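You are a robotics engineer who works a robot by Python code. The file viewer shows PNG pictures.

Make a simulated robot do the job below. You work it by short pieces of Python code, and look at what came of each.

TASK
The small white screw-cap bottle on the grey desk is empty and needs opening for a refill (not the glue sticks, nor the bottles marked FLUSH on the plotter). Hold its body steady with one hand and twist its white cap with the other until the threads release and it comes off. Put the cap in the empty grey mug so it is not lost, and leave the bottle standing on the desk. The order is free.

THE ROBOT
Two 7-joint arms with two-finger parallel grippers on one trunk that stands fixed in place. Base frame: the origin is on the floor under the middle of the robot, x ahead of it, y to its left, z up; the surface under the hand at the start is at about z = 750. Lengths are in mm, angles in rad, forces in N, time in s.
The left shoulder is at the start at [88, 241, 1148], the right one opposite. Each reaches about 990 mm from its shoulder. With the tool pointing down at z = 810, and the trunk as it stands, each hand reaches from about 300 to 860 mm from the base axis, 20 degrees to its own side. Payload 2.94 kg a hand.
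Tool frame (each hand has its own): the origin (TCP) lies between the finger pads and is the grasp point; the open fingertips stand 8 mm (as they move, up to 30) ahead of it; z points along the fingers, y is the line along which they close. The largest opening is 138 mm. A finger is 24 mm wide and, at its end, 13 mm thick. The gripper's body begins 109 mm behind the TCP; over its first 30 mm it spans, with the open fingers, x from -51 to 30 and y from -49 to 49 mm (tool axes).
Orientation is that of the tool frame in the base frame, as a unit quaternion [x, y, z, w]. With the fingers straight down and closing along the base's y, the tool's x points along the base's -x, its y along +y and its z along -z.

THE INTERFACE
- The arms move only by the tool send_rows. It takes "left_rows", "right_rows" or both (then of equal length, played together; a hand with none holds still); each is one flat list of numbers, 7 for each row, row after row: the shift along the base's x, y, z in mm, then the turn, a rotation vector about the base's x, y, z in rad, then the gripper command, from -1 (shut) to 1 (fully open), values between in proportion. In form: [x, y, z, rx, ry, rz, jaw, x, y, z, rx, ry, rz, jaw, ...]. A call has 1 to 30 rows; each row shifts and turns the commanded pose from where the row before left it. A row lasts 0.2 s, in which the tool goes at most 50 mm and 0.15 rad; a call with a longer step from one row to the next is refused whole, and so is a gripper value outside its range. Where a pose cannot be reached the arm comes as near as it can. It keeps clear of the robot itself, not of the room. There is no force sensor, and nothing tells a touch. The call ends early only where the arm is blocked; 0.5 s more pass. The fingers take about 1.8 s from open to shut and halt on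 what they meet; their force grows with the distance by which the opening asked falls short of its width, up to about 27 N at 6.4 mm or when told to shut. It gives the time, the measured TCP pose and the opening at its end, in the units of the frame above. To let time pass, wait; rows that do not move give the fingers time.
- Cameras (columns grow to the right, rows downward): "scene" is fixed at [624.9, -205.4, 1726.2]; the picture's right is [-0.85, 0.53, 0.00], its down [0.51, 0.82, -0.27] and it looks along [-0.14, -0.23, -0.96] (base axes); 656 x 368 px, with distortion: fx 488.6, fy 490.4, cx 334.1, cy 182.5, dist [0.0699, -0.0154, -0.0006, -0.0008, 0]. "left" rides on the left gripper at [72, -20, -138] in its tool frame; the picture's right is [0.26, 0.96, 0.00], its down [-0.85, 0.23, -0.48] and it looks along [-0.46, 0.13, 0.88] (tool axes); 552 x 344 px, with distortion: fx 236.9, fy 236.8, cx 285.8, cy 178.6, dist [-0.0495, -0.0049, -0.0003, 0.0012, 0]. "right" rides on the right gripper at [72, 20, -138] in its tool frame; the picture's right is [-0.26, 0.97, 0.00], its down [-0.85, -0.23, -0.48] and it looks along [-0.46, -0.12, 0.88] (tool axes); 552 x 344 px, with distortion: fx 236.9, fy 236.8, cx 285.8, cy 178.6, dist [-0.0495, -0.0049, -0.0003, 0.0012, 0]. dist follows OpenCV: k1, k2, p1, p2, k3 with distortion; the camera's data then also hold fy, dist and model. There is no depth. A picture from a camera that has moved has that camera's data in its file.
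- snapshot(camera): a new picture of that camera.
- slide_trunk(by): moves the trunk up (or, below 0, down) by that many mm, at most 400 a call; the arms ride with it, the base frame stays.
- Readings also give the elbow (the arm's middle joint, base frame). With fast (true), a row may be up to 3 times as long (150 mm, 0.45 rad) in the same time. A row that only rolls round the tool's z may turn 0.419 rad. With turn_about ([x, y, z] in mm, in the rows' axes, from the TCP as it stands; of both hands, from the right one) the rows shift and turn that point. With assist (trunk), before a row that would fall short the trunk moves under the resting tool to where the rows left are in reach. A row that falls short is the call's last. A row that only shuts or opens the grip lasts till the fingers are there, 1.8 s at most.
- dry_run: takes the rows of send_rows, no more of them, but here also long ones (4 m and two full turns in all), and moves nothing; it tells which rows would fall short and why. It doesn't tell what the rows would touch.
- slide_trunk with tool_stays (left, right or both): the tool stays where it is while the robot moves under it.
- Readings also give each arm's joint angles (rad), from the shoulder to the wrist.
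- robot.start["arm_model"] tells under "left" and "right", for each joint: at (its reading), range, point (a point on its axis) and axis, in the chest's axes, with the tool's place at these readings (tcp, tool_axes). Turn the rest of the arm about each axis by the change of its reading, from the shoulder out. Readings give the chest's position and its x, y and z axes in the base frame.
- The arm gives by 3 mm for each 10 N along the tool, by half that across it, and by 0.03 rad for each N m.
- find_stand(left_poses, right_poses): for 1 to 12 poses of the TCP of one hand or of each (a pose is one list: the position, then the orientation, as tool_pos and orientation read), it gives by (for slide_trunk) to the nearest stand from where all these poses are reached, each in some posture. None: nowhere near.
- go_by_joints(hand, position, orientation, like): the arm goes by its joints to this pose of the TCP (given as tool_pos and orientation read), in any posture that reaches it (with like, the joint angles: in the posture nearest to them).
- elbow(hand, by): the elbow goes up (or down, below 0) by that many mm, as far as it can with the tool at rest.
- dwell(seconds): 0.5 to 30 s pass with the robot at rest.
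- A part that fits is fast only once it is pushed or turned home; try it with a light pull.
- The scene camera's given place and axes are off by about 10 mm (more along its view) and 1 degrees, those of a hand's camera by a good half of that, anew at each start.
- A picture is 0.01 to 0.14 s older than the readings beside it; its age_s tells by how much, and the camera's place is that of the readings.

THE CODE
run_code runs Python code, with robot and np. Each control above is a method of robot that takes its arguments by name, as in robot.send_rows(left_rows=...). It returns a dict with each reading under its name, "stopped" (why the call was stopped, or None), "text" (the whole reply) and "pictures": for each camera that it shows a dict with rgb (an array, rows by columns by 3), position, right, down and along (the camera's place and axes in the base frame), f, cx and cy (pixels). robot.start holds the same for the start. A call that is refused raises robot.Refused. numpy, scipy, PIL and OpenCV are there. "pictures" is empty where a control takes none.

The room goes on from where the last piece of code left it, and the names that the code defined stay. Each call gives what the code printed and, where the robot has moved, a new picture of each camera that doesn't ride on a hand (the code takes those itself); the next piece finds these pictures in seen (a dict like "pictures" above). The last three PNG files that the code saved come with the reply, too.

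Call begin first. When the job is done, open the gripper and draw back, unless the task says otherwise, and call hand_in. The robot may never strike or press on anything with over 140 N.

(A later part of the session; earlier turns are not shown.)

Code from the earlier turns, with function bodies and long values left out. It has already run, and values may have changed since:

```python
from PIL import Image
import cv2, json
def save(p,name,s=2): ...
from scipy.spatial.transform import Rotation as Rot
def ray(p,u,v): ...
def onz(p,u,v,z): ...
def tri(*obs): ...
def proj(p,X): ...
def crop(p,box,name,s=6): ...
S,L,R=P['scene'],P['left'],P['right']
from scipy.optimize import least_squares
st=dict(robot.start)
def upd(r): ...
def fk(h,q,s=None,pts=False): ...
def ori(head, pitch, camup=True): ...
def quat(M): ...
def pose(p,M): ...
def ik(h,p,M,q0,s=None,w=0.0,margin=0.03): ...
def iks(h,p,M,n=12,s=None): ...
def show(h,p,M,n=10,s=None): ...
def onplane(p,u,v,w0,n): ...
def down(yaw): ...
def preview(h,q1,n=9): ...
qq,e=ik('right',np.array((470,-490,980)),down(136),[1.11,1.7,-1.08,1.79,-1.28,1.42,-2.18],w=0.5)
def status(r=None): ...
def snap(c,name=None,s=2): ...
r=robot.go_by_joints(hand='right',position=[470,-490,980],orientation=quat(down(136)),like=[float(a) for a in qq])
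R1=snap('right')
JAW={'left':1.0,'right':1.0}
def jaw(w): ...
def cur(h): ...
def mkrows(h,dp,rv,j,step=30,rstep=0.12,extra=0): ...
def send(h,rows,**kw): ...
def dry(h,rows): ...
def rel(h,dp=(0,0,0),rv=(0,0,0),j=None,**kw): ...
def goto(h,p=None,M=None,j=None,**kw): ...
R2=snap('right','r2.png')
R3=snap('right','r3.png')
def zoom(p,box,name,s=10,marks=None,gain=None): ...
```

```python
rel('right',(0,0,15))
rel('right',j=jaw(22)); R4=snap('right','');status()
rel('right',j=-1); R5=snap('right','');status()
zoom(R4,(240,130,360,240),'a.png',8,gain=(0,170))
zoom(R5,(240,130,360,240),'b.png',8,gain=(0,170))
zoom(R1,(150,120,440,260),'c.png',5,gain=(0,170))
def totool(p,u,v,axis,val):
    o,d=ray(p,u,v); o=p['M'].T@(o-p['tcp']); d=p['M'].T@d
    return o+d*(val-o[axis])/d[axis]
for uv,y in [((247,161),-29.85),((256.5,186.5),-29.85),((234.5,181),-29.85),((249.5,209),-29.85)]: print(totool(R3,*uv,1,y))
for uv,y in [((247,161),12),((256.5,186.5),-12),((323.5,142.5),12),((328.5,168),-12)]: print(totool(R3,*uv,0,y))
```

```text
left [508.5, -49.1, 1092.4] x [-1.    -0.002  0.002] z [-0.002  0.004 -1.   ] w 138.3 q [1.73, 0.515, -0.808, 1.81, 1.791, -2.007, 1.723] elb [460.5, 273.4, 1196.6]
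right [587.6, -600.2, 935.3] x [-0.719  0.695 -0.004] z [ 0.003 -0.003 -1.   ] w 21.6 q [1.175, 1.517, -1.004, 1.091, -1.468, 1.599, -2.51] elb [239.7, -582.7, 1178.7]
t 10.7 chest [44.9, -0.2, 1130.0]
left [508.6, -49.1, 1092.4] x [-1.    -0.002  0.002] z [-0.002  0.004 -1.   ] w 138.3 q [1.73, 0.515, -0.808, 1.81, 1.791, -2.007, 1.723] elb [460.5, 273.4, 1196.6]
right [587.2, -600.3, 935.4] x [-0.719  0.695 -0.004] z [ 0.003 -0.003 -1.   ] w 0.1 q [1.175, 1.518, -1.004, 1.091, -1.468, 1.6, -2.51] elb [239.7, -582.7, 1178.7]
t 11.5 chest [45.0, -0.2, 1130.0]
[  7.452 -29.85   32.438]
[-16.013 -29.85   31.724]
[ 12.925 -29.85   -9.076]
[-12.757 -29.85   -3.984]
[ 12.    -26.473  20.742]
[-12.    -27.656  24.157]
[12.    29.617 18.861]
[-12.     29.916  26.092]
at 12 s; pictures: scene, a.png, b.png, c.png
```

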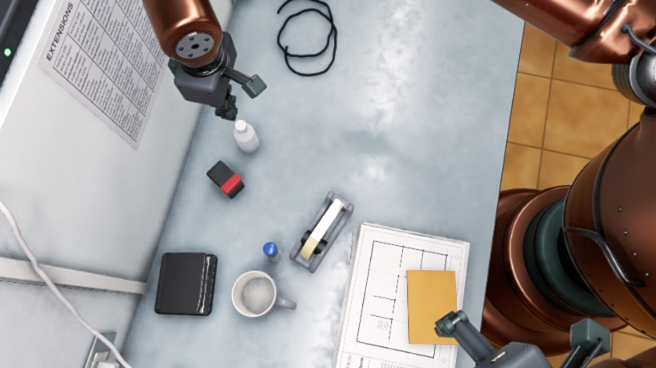

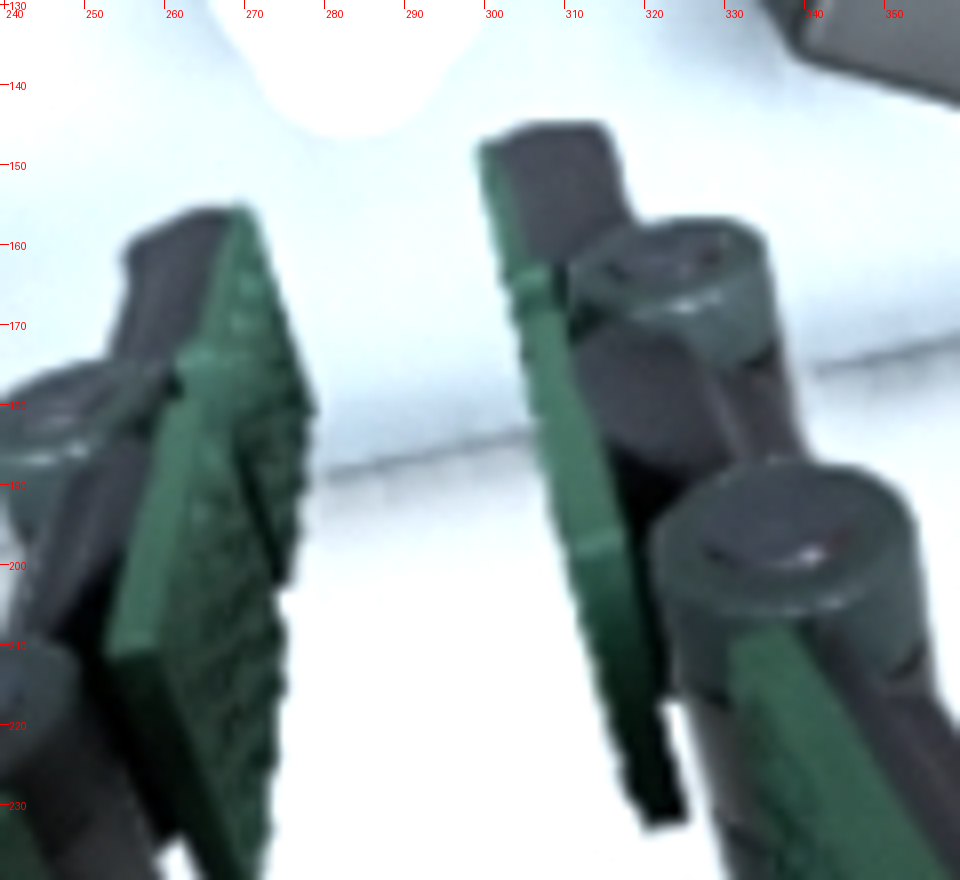

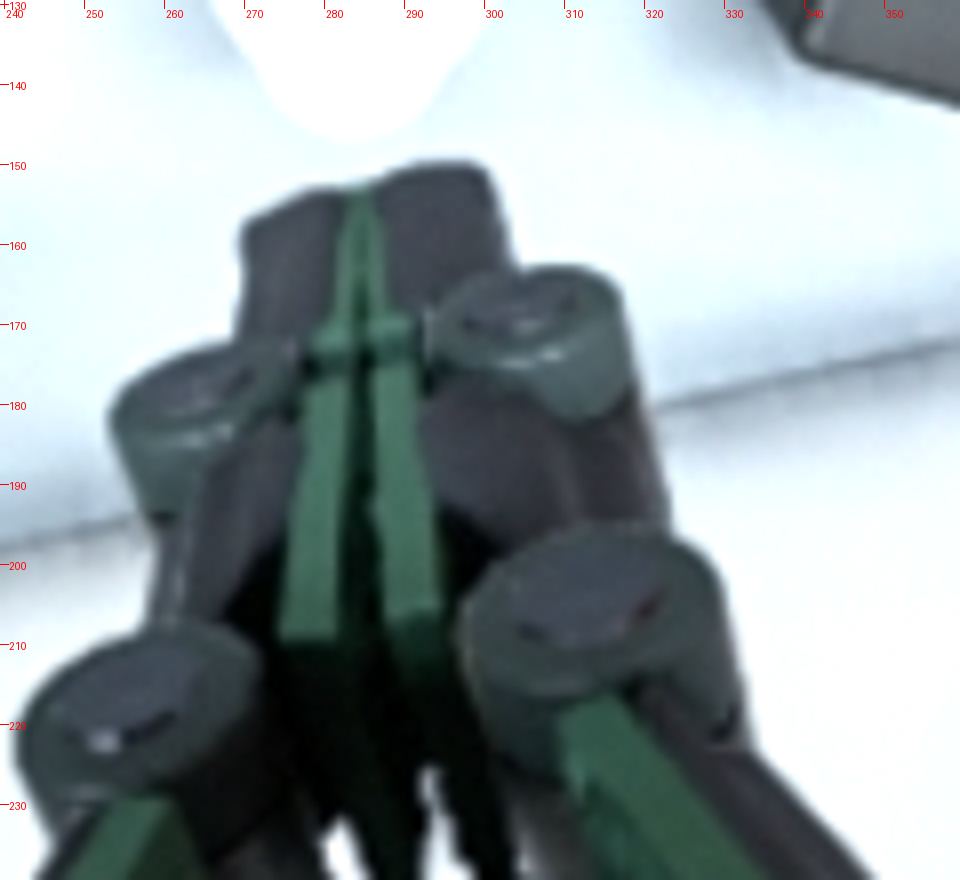

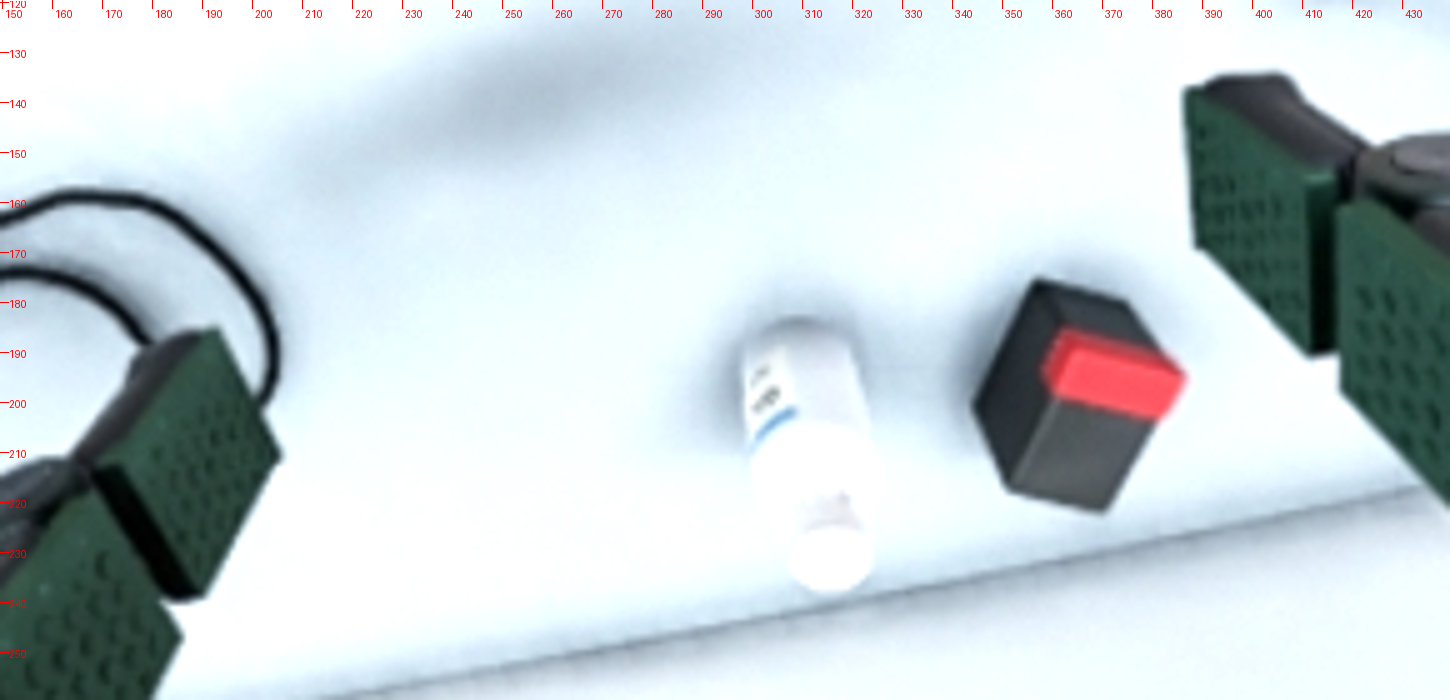

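```python
def camnom(p):
    M=p['M']; return M.T@(p['position']-p['tcp']), M.T@np.stack([p['right'],p['down'],p['along']],1)
NOM={'right':camnom(R3)}; print(NOM)
def pj(Xt,h,c,p):
    t,Rc=NOM[h]; t=t+c[:3]; Rc=Rot.from_rotvec(c[3:6]).as_matrix()@Rc
    C=(np.atleast_2d(Xt)-t)@Rc
    K=np.array([[p['f'],0,p['cx']],[0,p['fy'],p['cy']],[0,0,1]])
    return cv2.projectPoints(C.astype(float),np.zeros(3),np.zeros(3),K,np.array(p['dist'],float))[0][:,0]
def pw(X,h,c,p): return pj((np.atleast_2d(X)-p['tcp'])@p['M'],h,c,p)
R['tcp']=np.array(robot.start['right_tool_pos']);R['M']=Rot.from_quat(robot.start['right_orientation']).as_matrix()
FING=[(138.3,0,-1,1,(193,185)),(138.3,0,-1,-1,(206,211)),(138.3,0,1,1,(386.5,137)),(138.3,0,1,-1,(388.5,169)),
(59.7,1,-1,1,(247,161)),(59.7,1,-1,-1,(256.5,186.5)),(59.7,1,1,1,(323.5,142)),
(21.6,2,-1,1,(270,155)),(21.6,2,-1,-1,(279,180.5)),(21.6,2,1,1,(299,147.5)),(0,3,1,1,(284.5,152.8))]
CAP=[(R,(246.1,255.3)),(R1,(315.8,231.3)),(R2,(298.3,193.8)),(R3,(283,140.2))]
def res(x):
    c=x[:6];zt=x[6:10];a=x[10];X=x[11:14];o=[]
    for w,i,sy,sx,uv in FING: o+=list((pj([sx*a,sy*w/2,zt[i]],'right',c,R3)[0]-uv)/0.7)
    for p,uv in CAP: o+=list((pw(X,'right',c,p)[0]-uv)/0.7)
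    o+=list(c[:3]/4)+list(c[3:]/0.008)+[(zt[0]-8)/1,(zt[3]-30)/1.5,(a-11.5)/1]
    return np.array(o)
s=least_squares(res,np.r_[np.zeros(6),8,26,29,30,12,582,-595,860]);print(s.x,np.round(s.fun,1))
print(np.sqrt(np.diag(np.linalg.inv(s.jac.T@s.jac))))
CAL={'right':s.x[:6]}
```

```text
{'right': (array([  72.992,   18.815, -136.1  ]), array([[-0.263, -0.847, -0.462],
       [ 0.965, -0.232, -0.123],
       [-0.003, -0.478,  0.878]]))}
[   2.958   -1.648   -3.087   -0.005    0.008   -0.005    8.992   28.759
   29.706   28.2     11.767  579.289 -593.101  859.727] [-0.8  0.4 -0.4 -0.1 -0.2  0.7  0.1 -0.4  0.4  0.2  0.4  0.1 -0.3  0.
  1.3 -0.4  0.3  0.3 -1.   0.4  0.  -1.1 -0.2 -0.7  1.   0.   0.2  0.2
 -0.6 -0.   0.7 -0.4 -0.8 -0.6  0.9 -0.6  1.  -1.2  0.3]
[0.998 0.772 1.097 0.004 0.006 0.003 0.888 1.216 1.265 1.174 0.188 0.875
 1.203 3.44 ]
at 12 s; pictures: none, as the robot has not moved
```

```python
def circ(c,r,z,n=40): 
    a=np.linspace(0,2*np.pi,n,endpoint=False); return np.stack([c[0]+r*np.cos(a),c[1]+r*np.sin(a),np.full(n,z)],1)
B=s.x[11:14].copy()
mod=np.vstack([circ(B,10.4,860),circ(B,10.4,845),circ(B,19.5,822),circ(B,19.5,750)])
zoom(R3,(250,90,320,160),'a.png',12,gain=(100,230),marks=pw(mod,'right',CAL['right'],R3))
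zoom(R2,(265,135,335,215),'b.png',12,gain=(100,230),marks=pw(mod,'right',CAL['right'],R2))
zoom(R1,(280,175,350,250),'c.png',12,gain=(100,230),marks=pw(mod,'right',CAL['right'],R1))
```

```text
at 12 s; pictures: a.png, b.png, c.png
```

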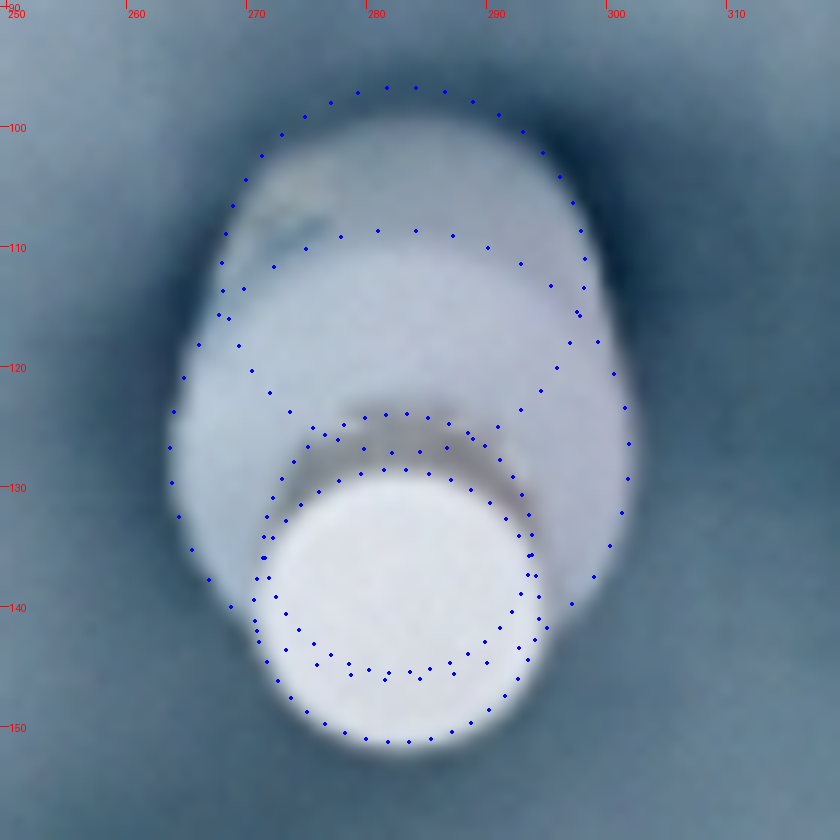

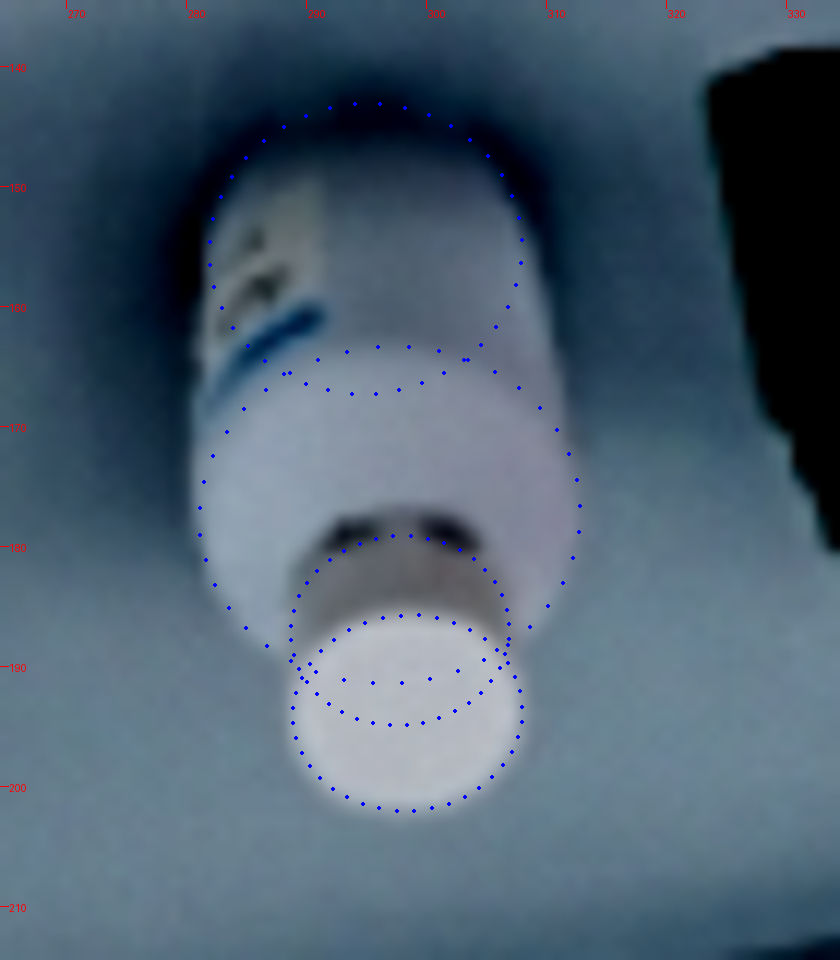

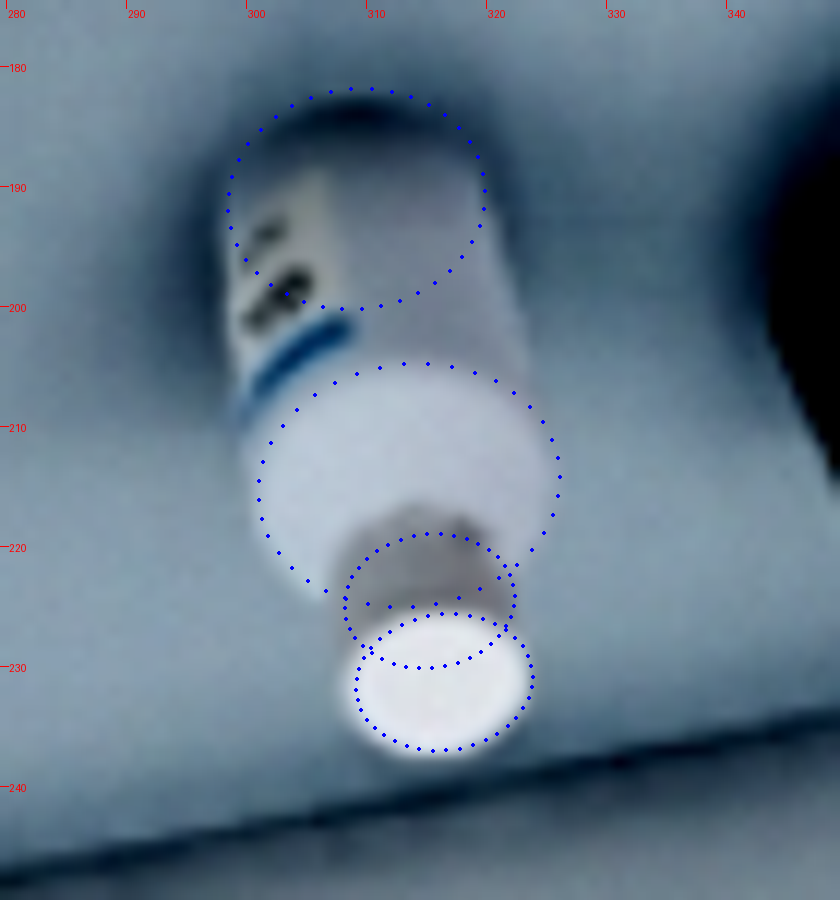

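```python
rel('right',j=jaw(44))
goto('right',(B[0],B[1],900),down(136),step=15); status()
R6=snap('right','')
goto('right',(B[0],B[1],875),down(136),step=10); status()
R7=snap('right','')
zoom(R6,(230,100,350,210),'a.png',8,marks=pw(mod,'right',CAL['right'],R6))
zoom(R7,(230,100,350,210),'b.png',8,marks=pw(mod,'right',CAL['right'],R7))
```

```text
left [508.6, -49.1, 1092.4] x [-1.    -0.002  0.002] z [-0.002  0.004 -1.   ] w 138.3 q [1.73, 0.515, -0.808, 1.81, 1.792, -2.007, 1.723] elb [458.2, 274.2, 1197.8]
right [580.0, -592.4, 899.8] x [-0.719  0.695 -0.004] z [ 0.004 -0.002 -1.   ] w 43.1 q [1.103, 1.527, -1.007, 1.152, -1.45, 1.525, -2.477] elb [231.2, -590.5, 1166.8]
t 13.6 chest [45.0, -0.3, 1130.0]
left [508.5, -49.1, 1092.4] x [-1.    -0.002  0.002] z [-0.002  0.004 -1.   ] w 138.3 q [1.73, 0.515, -0.808, 1.81, 1.791, -2.007, 1.723] elb [460.2, 273.3, 1198.3]
right [581.7, -591.8, 876.2] x [-0.72   0.694 -0.002] z [ 0.002 -0.001 -1.   ] w 43.1 q [1.065, 1.51, -1.014, 1.152, -1.45, 1.48, -2.475] elb [231.4, -590.7, 1159.6]
t 14.7 chest [45.0, -0.2, 1130.0]
at 15 s; pictures: scene, a.png, b.png
```

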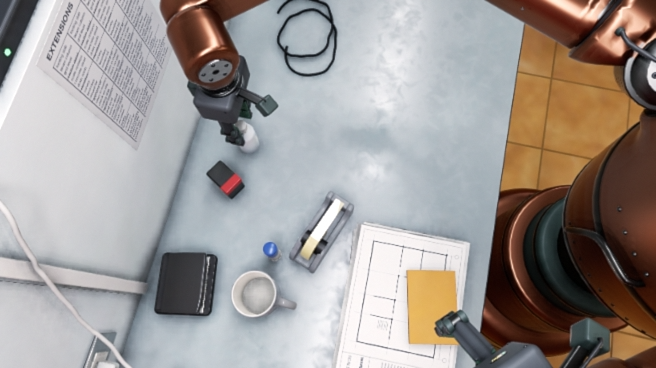

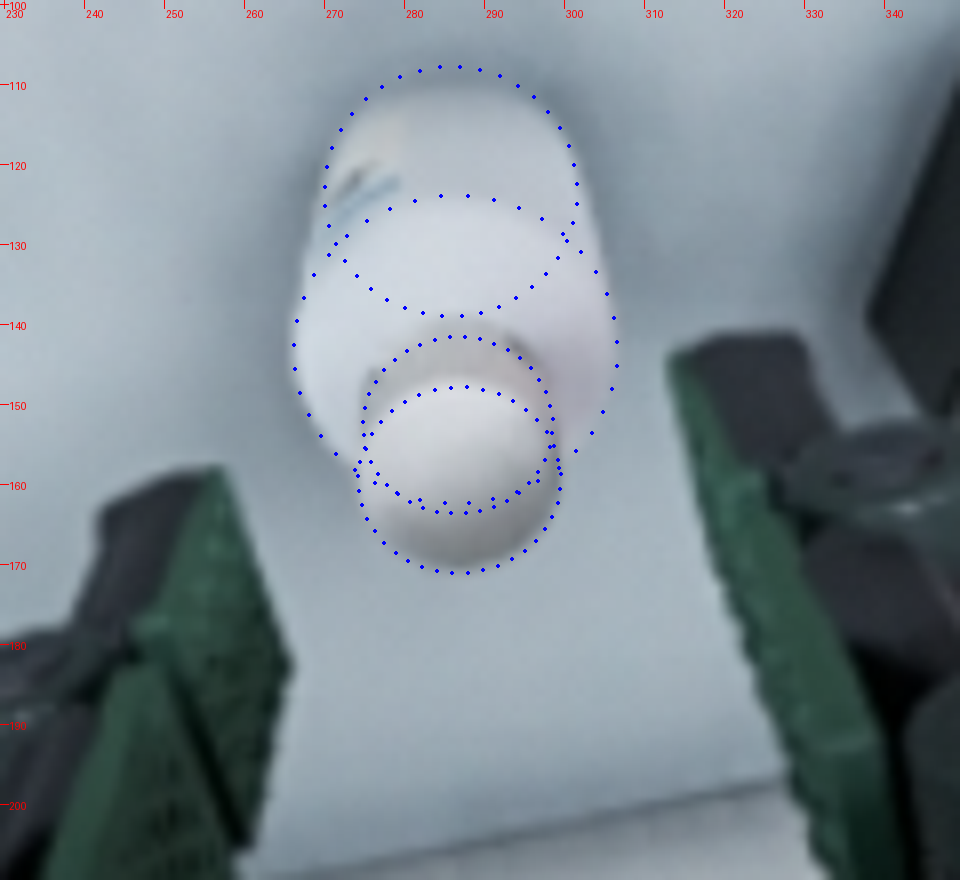

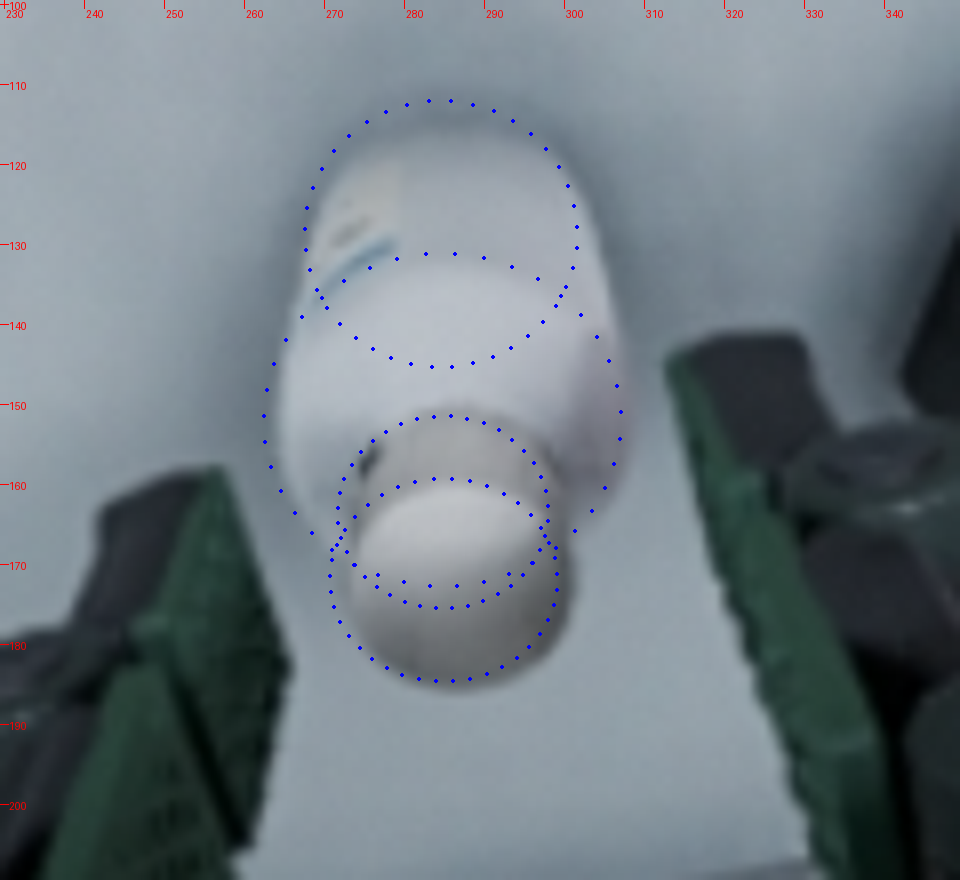

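```python
def rayt(h,p,u,v):
    c=CAL[h]; t,Rc=NOM[h]; t=t+c[:3]; Rc=Rot.from_rotvec(c[3:6]).as_matrix()@Rc
    K=np.array([[p['f'],0,p['cx']],[0,p['fy'],p['cy']],[0,0,1]])
    x,y=cv2.undistortPoints(np.array([[[u,v]]],float),K,np.array(p['dist'],float))[0,0]
    d=Rc@np.array([x,y,1]); return t,d/np.linalg.norm(d)
def attz(h,p,u,v,z):
    o,d=rayt(h,p,u,v); return o+d*(z-o[2])/d[2]
e=attz('right',R7,287.2,172.8,16);print(e)
M=cur('right')[1]
rel('right',M@np.array([e[0],e[1],0])+np.array([0,0,-1]))
rel('right',j=jaw(26)); rel('right',j=-1,extra=2); status()
R8=snap('right','')
zoom(R8,(230,100,350,210),'a.png',8)
```

```text
[ 0.183 -1.099 16.   ]
left [508.6, -49.1, 1092.4] x [-1.    -0.002  0.002] z [-0.002  0.004 -1.   ] w 138.3 q [1.73, 0.515, -0.808, 1.81, 1.791, -2.007, 1.723] elb [460.2, 273.3, 1198.3]
right [579.3, -592.6, 874.7] x [-0.721  0.693 -0.003] z [ 0.001 -0.003 -1.   ] w 21.2 q [1.061, 1.511, -1.014, 1.15, -1.449, 1.478, -2.48] elb [234.2, -589.7, 1160.0]
t 17.1 chest [45.0, -0.3, 1130.0]
at 17 s; pictures: scene, a.png
```

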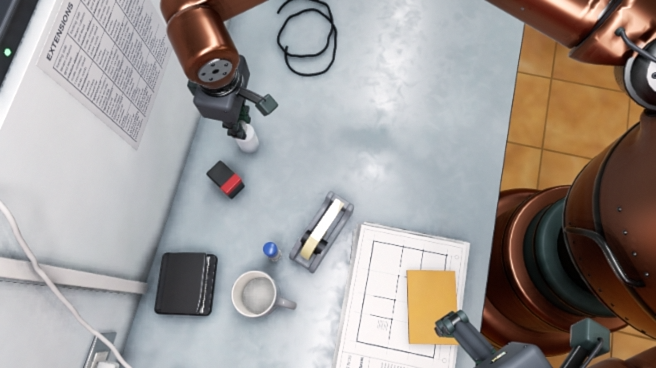

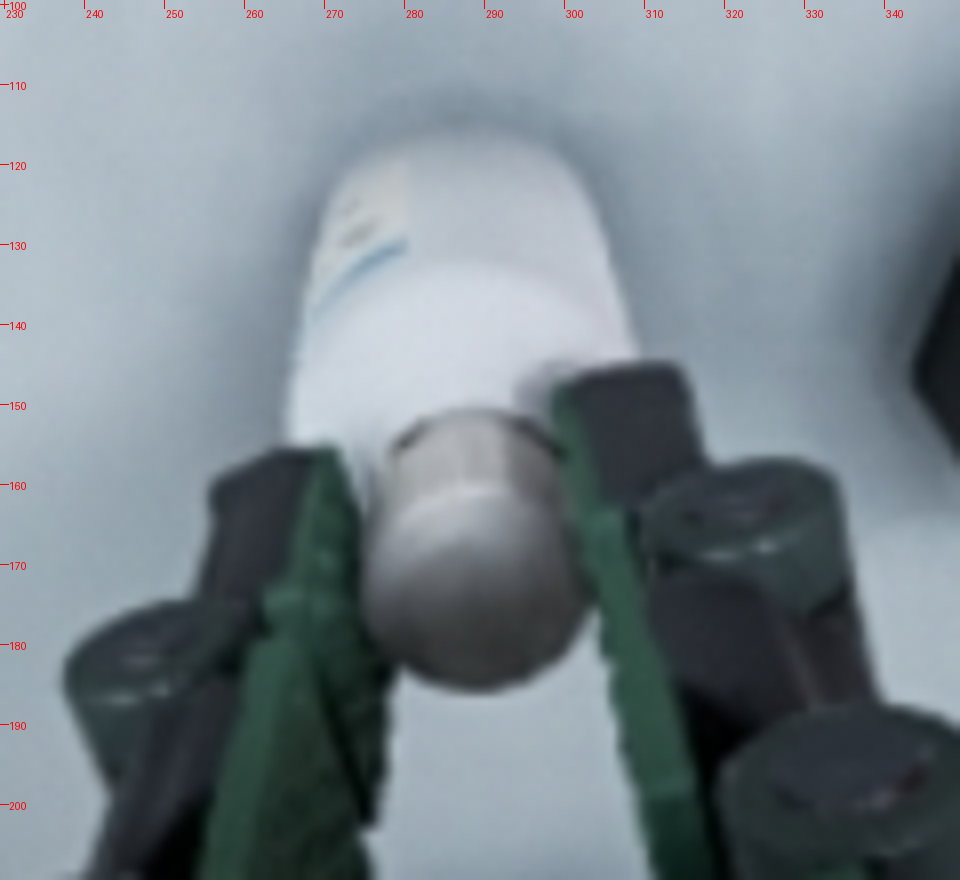

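```python
PICK=cur('right')[0].copy(); print(PICK)
rel('right',(0,0,35),step=10)
R9=snap('right','')
W=np.array([350,-420.])
goto('right',(450,-540,910),down(136),step=20)
goto('right',(W[0],W[1],900),down(136),step=20); status()
R10=snap('right','')
zoom(R9,(230,100,350,210),'a.png',6);zoom(R10,(230,100,350,210),'b.png',6)
for hd in [-70,-80]:
  for q0 in ([1.47,0.06,-1.89,1.55,-0.58,-0.52,-1.07],[1.7,0.1,-2.0,1.7,-0.4,-0.7,-1.0]):
    M=ori(hd,20)
    for back in [12,110]:
        p=np.r_[W,795]-M[:,2]*back
        q,e=ik('left',p,M,q0,w=0.5); print(hd,back,np.round(q,2),round(e,1),[np.round(a) for a in fk('left',q,None,True)[2][3:6]])
```

```text
[ 579.3 -592.6  874.7]
left [508.4, -48.9, 1092.4] x [-1.    -0.002  0.002] z [-0.002  0.004 -1.   ] w 138.3 q [1.731, 0.515, -0.806, 1.81, 1.794, -2.009, 1.724] elb [459.9, 272.9, 1199.3]
right [349.0, -421.6, 901.6] x [-0.719  0.695  0.008] z [-0.003  0.008 -1.   ] w 0.0 q [0.925, 2.077, -1.037, 2.222, -1.304, 1.173, -1.941] elb [70.1, -589.0, 1286.1]
t 22.9 chest [44.6, -0.5, 1128.9]
-70 12 [ 1.48 -0.05 -1.93  1.63 -0.38 -0.85 -1.17] 0.0 [array([ 414.,  108., 1015.]), array([391.,  16., 949.]), array([ 263., -183.,  887.])]
-70 110 [ 1.5   0.12 -1.97  1.98 -0.4  -1.03 -1.22] 0.0 [array([ 439.,  163., 1035.]), array([394.,  80., 970.]), array([232., -96., 921.])]
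-70 12 [ 1.6  -0.08 -2.01  1.63 -0.37 -0.87 -1.  ] 0.0 [array([ 417.,   86., 1053.]), array([396.,   1., 978.]), array([ 263., -183.,  887.])]
-70 110 [ 1.63  0.08 -2.05  1.98 -0.4  -1.07 -1.05] 0.0 [array([ 443.,  136., 1078.]), array([ 400.,   61., 1002.]), array([232., -96., 921.])]
-80 12 [ 1.48  0.02 -1.91  1.57 -0.54 -0.58 -1.09] 0.0 [array([ 425.,  129., 1023.]), array([416.,  36., 956.]), array([ 306., -171.,  887.])]
-80 110 [ 1.53  0.23 -1.96  1.92 -0.55 -0.72 -1.13] 0.0 [array([ 451.,  198., 1058.]), array([426., 110., 988.]), array([290., -80., 921.])]
-80 12 [ 1.57  0.   -1.97  1.56 -0.58 -0.61 -0.95] 0.0 [array([ 428.,  114., 1049.]), array([421.,  25., 977.]), array([ 306., -171.,  887.])]
-80 110 [ 1.63  0.21 -2.02  1.91 -0.59 -0.75 -0.99] 0.0 [array([ 454.,  179., 1088.]), array([ 431.,   97., 1011.]), array([290., -80., 921.])]
at 23 s; pictures: scene, a.png, b.png
```

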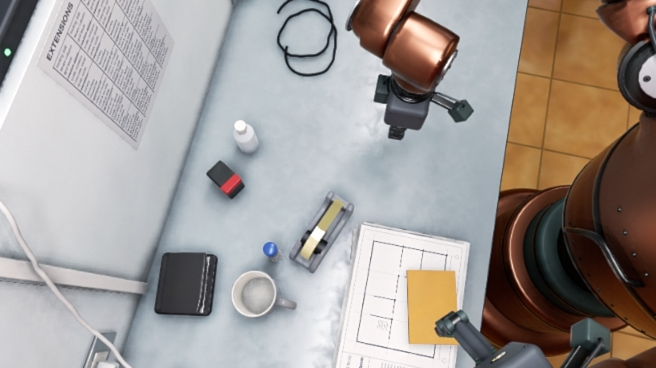

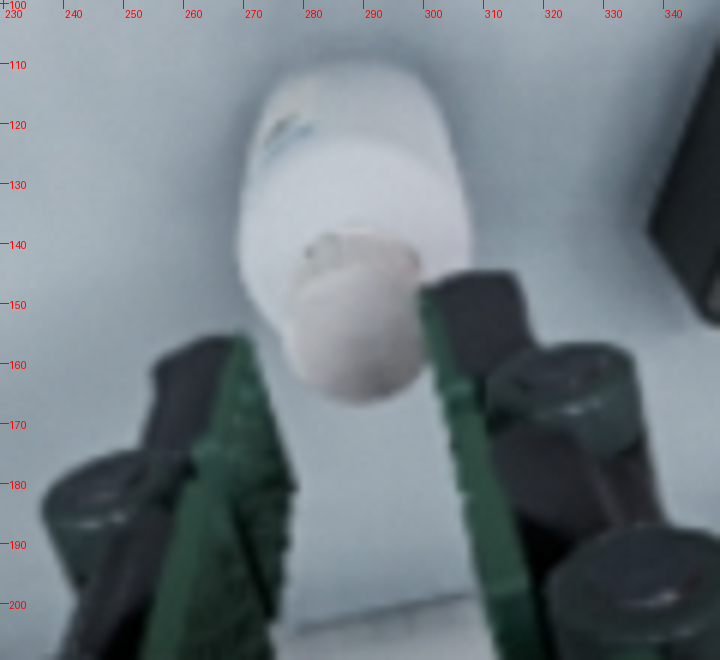

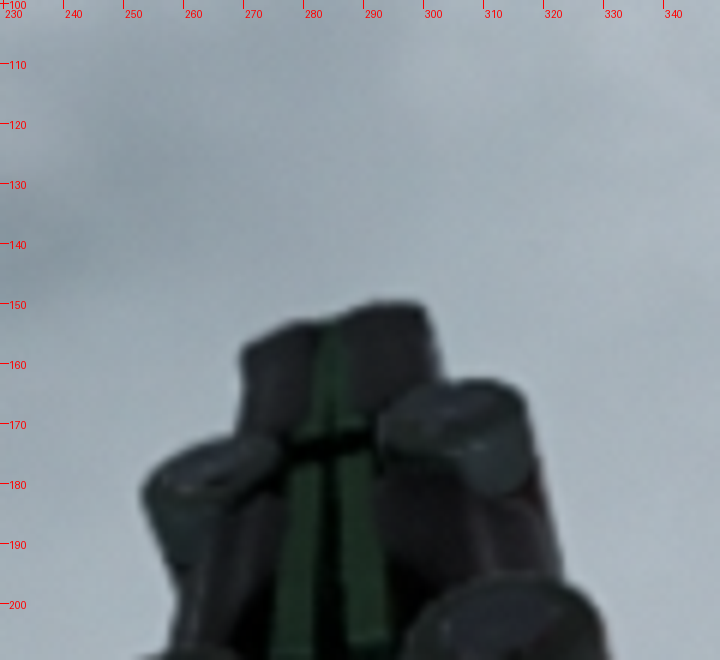

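```python
print(R9['tcp'],R9['age_s'],R8['tcp'],R8['age_s'])
zoom(R9,(230,100,350,210),'a.png',8,marks=pw(mod,'right',CAL['right'],R9))
a=np.hstack([S['rgb'][110:160,225:270],seen['scene']['rgb'][110:160,225:270]])
Image.fromarray(a).resize((a.shape[1]*12,a.shape[0]*12),Image.BICUBIC).save('b.png')
save(R8,'c.png',2)
```

```text
[ 579.7 -592.4  910.6] 0.099 [ 579.3 -592.6  874.7] 0.129
at 23 s; pictures: a.png, b.png, c.png
```

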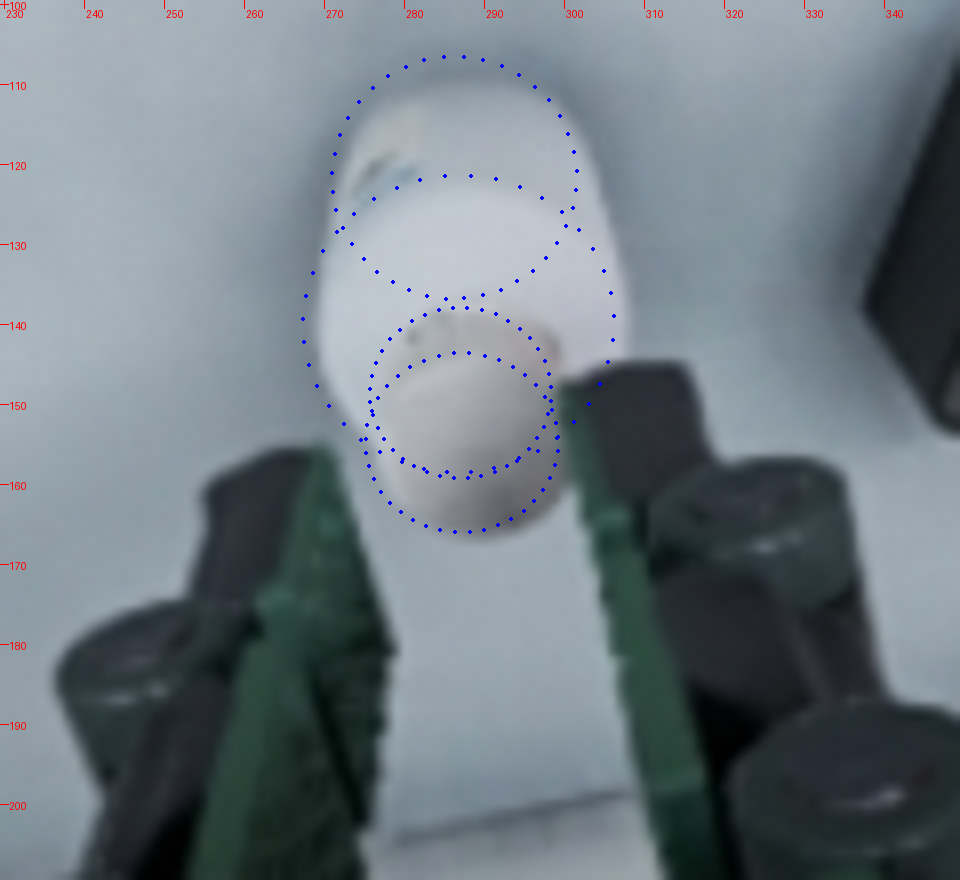

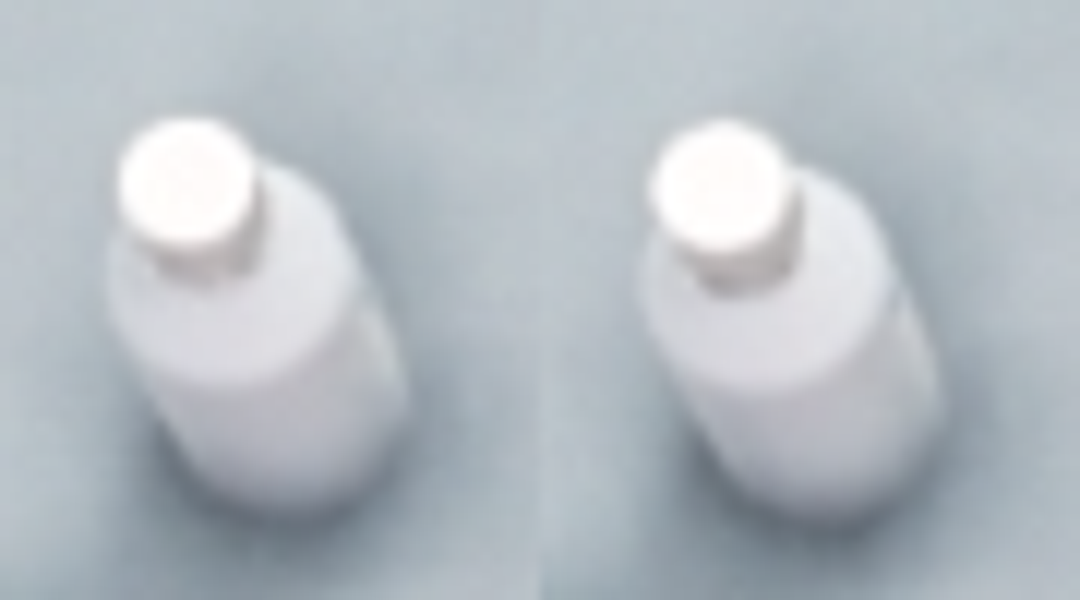

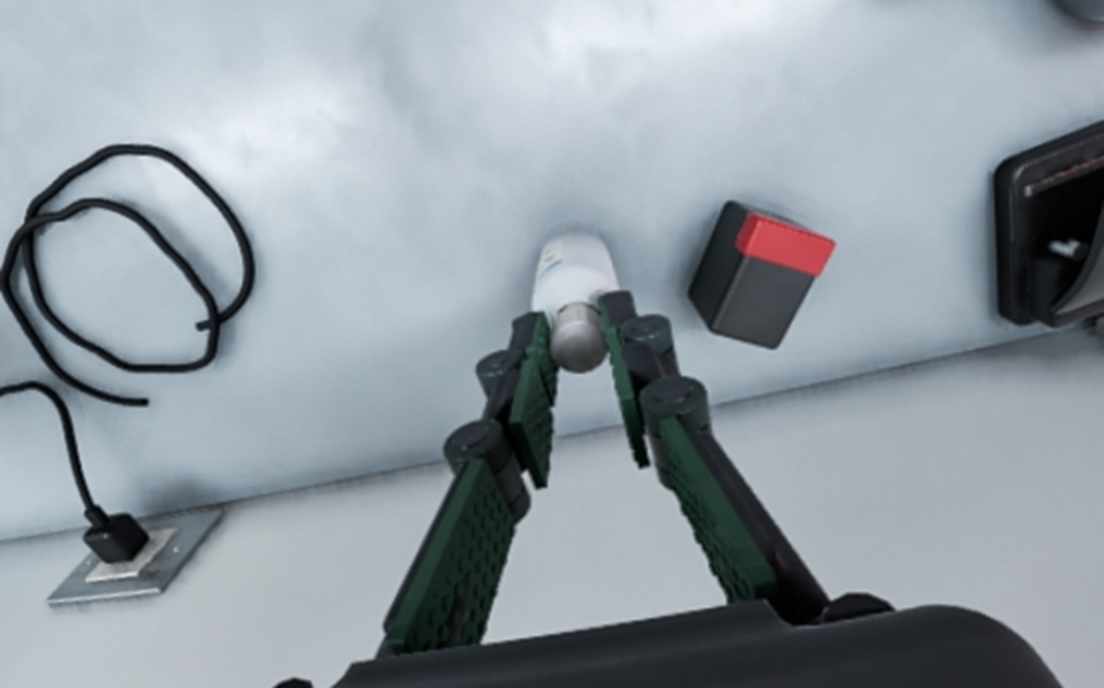

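```python
rel('right',(0,0,20),j=jaw(44))
goto('right',(580,-592.5,920),down(136),step=30)
goto('right',(580,-592.5,895),down(136),step=15); status()
Ra=snap('right','')
goto('right',(580,-592.5,878),down(136),step=10); status()
Rb=snap('right','')
zoom(Ra,(230,100,350,210),'a.png',8,marks=pw(mod,'right',CAL['right'],Ra))
zoom(Rb,(230,100,350,210),'b.png',8,marks=pw(mod,'right',CAL['right'],Rb))
```

```text
left [506.8, -50.9, 1092.6] x [-1.    -0.002  0.002] z [-0.002  0.004 -1.   ] w 138.3 q [1.728, 0.515, -0.81, 1.81, 1.791, -2.007, 1.723] elb [458.3, 273.4, 1200.5]
right [580.5, -592.1, 894.3] x [-0.72   0.694  0.002] z [-0.002  0.001 -1.   ] w 43.9 q [1.084, 1.518, -0.997, 1.148, -1.456, 1.52, -2.478] elb [232.9, -589.3, 1164.9]
t 27.4 chest [43.4, -1.0, 1131.5]
left [506.9, -50.9, 1092.6] x [-1.    -0.002  0.002] z [-0.002  0.004 -1.   ] w 138.3 q [1.728, 0.515, -0.81, 1.81, 1.791, -2.007, 1.723] elb [458.3, 273.4, 1200.5]
right [580.3, -593.4, 877.8] x [-0.72   0.694  0.002] z [-0.002  0.001 -1.   ] w 43.9 q [1.061, 1.51, -1.002, 1.147, -1.456, 1.492, -2.48] elb [233.8, -587.1, 1159.5]
t 28.2 chest [43.5, -1.1, 1131.5]
at 28 s; pictures: scene, a.png, b.png
```

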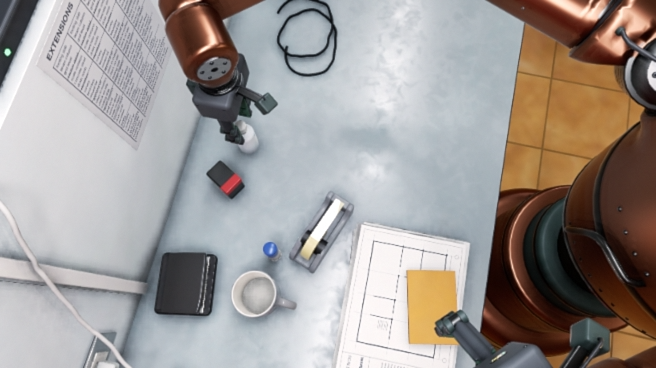

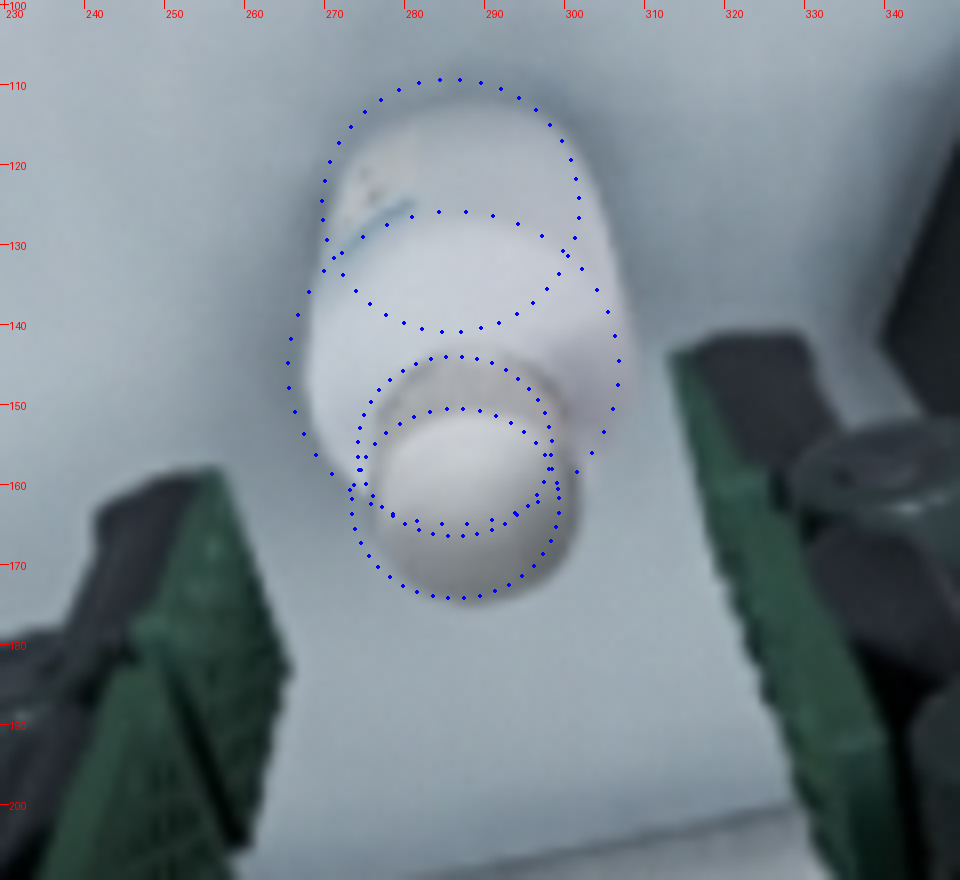

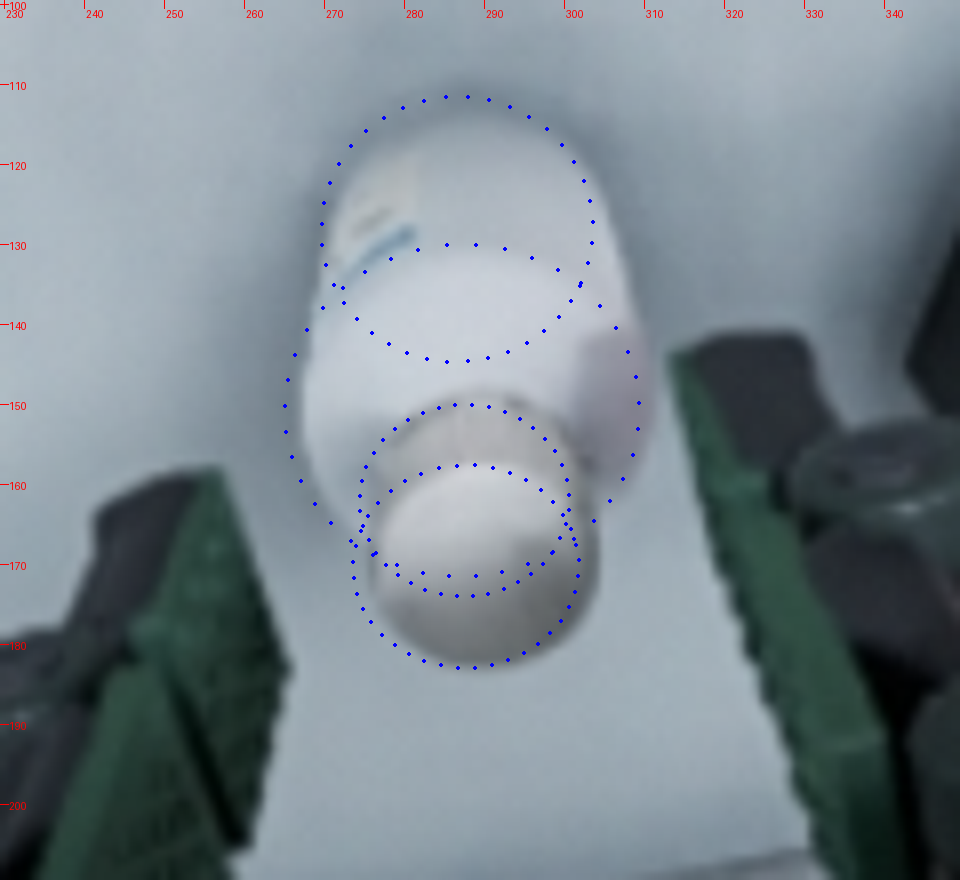

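```python
e=attz('right',Rb,290,170,18);print(e)
rel('right',cur('right')[1]@np.array([e[0],e[1],0]))
r=rel('right',j=-1); print(r['t'],r['right_grip_width'],r['right_tool_pos'])
for i in range(3):
    r=rel('right',extra=2); print(r['t'],r['right_grip_width'],r['right_tool_pos'])
Rc=snap('right','')
r=rel('right',(0,0,6),step=3); print(r['t'],r['right_grip_width'],r['right_tool_pos'])
r=rel('right',extra=2); print(r['text'])
Rd=snap('right','')
zoom(Rc,(230,100,350,210),'a.png',8);zoom(Rd,(230,100,350,210),'b.png',8)
```

```text
[ 0.903  1.249 18.   ]
29.6 21.4 [580.1, -590.9, 879.3]
30.3 21.4 [580.1, -591.0, 879.3]
31.0 21.4 [580.0, -591.0, 879.3]
31.7 21.4 [580.0, -591.0, 879.3]
32.5 21.4 [580.2, -591.7, 884.8]
t: 33.1
left_tool_pos: [506.8, -50.8, 1092.7]
left_orientation: [-0.001, 1.0, 0.002, -0.001]
left_grip_width: 138.3
left_joint angles: [1.728, 0.515, -0.81, 1.81, 1.791, -2.007, 1.723]
left_elbow: [458.3, 273.4, 1200.5]
right_tool_pos: [580.2, -591.8, 884.7]
right_orientation: [0.374, 0.927, -0.002, 0.003]
right_grip_width: 21.4
right_joint angles: [1.066, 1.518, -0.997, 1.161, -1.457, 1.496, -2.471]
right_elbow: [229.4, -588.7, 1162.0]
right joints allow a turn about the tool's z of: [5.411, -0.524]
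trunk travel left (down, up): [-300.0, 434.0]
chest position: [43.4, -1.0, 1131.5]
chest axes: [[0.9927, 0.0001, -0.121], [0.0, 1.0, 0.0007], [0.121, -0.0007, 0.9927]]
at 33 s; pictures: scene, a.png, b.png
```

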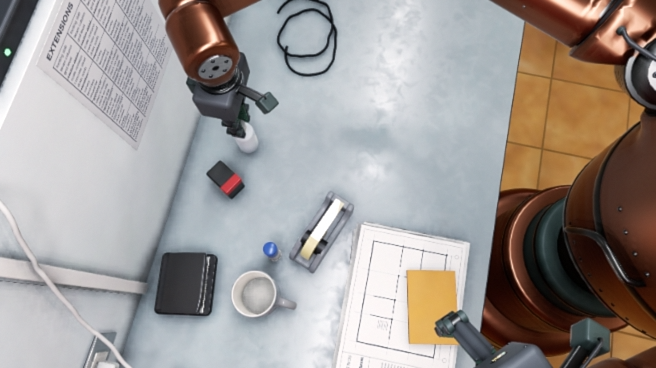

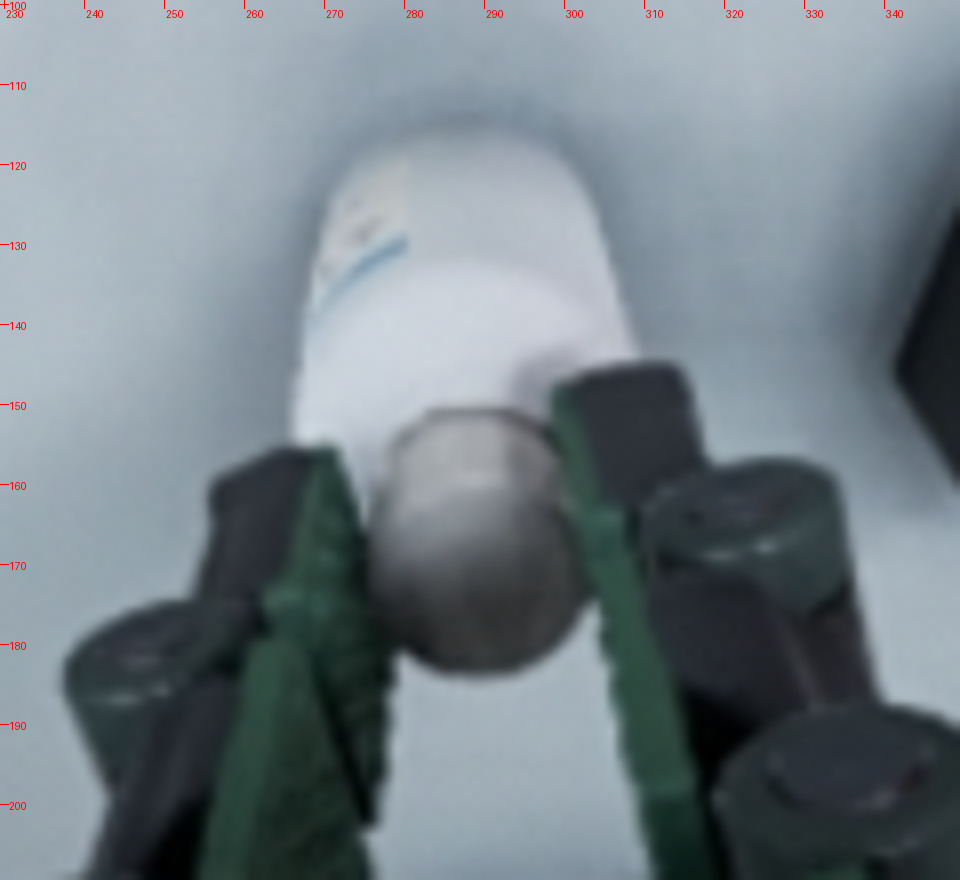

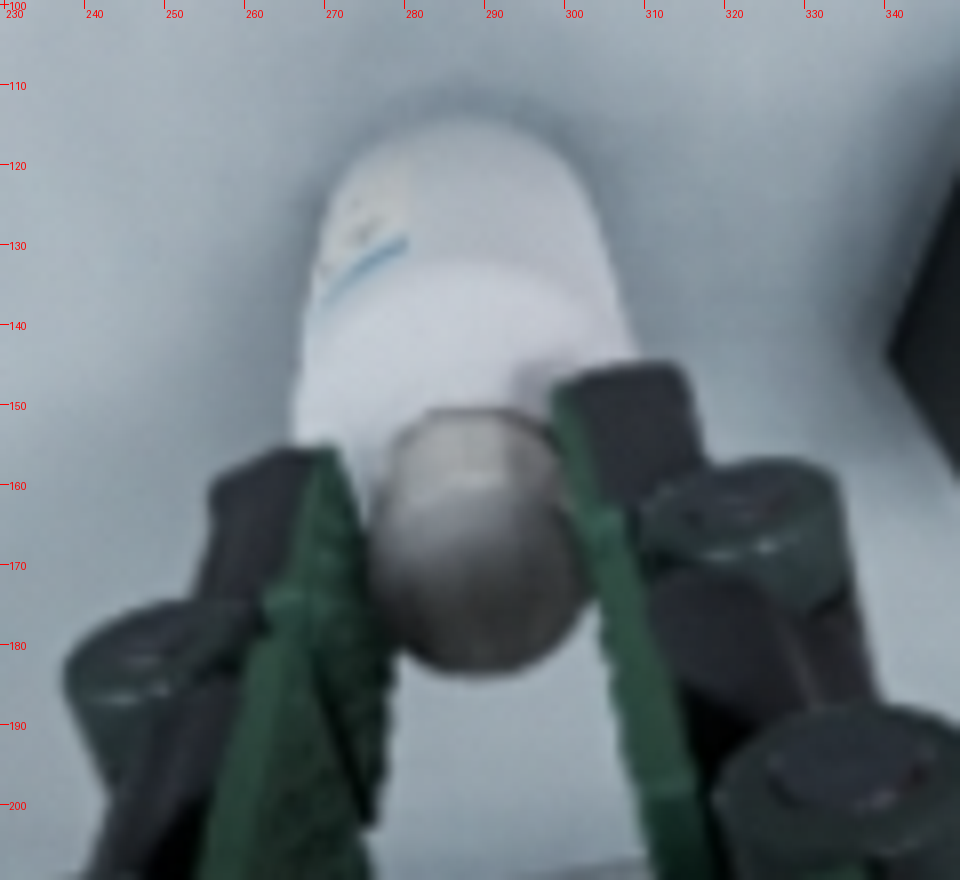

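```python
PICK=np.array([580.0,-591.0,879.3])
def held(h='right',lo=18,hi=23): return lo<st[h+'_grip_width']<hi
r=rel('right',(0,0,8),step=4); print(r['right_grip_width'],r['right_tool_pos'])
Re=snap('right','')
def dif(a,b,box=(268,130,305,186)): return np.abs(a['rgb'][box[1]:box[3],box[0]:box[2]].astype(float)-b['rgb'][box[1]:box[3],box[0]:box[2]]).mean()
print(dif(Rd,Rc),dif(Re,Rd))
r=rel('right',(-30,20,0),step=8); print(r['right_grip_width'],r['right_tool_pos'])
Rf=snap('right','');print(dif(Rf,Re))
zoom(Re,(230,100,350,210),'a.png',6);zoom(Rf,(230,100,350,210),'b.png',6)
```

```text
21.4 [580.0, -591.5, 893.6]
6.041666666666667 9.157979407979408
21.4 [549.6, -571.9, 894.7]
26.44256756756757
at 35 s; pictures: scene, a.png, b.png
```

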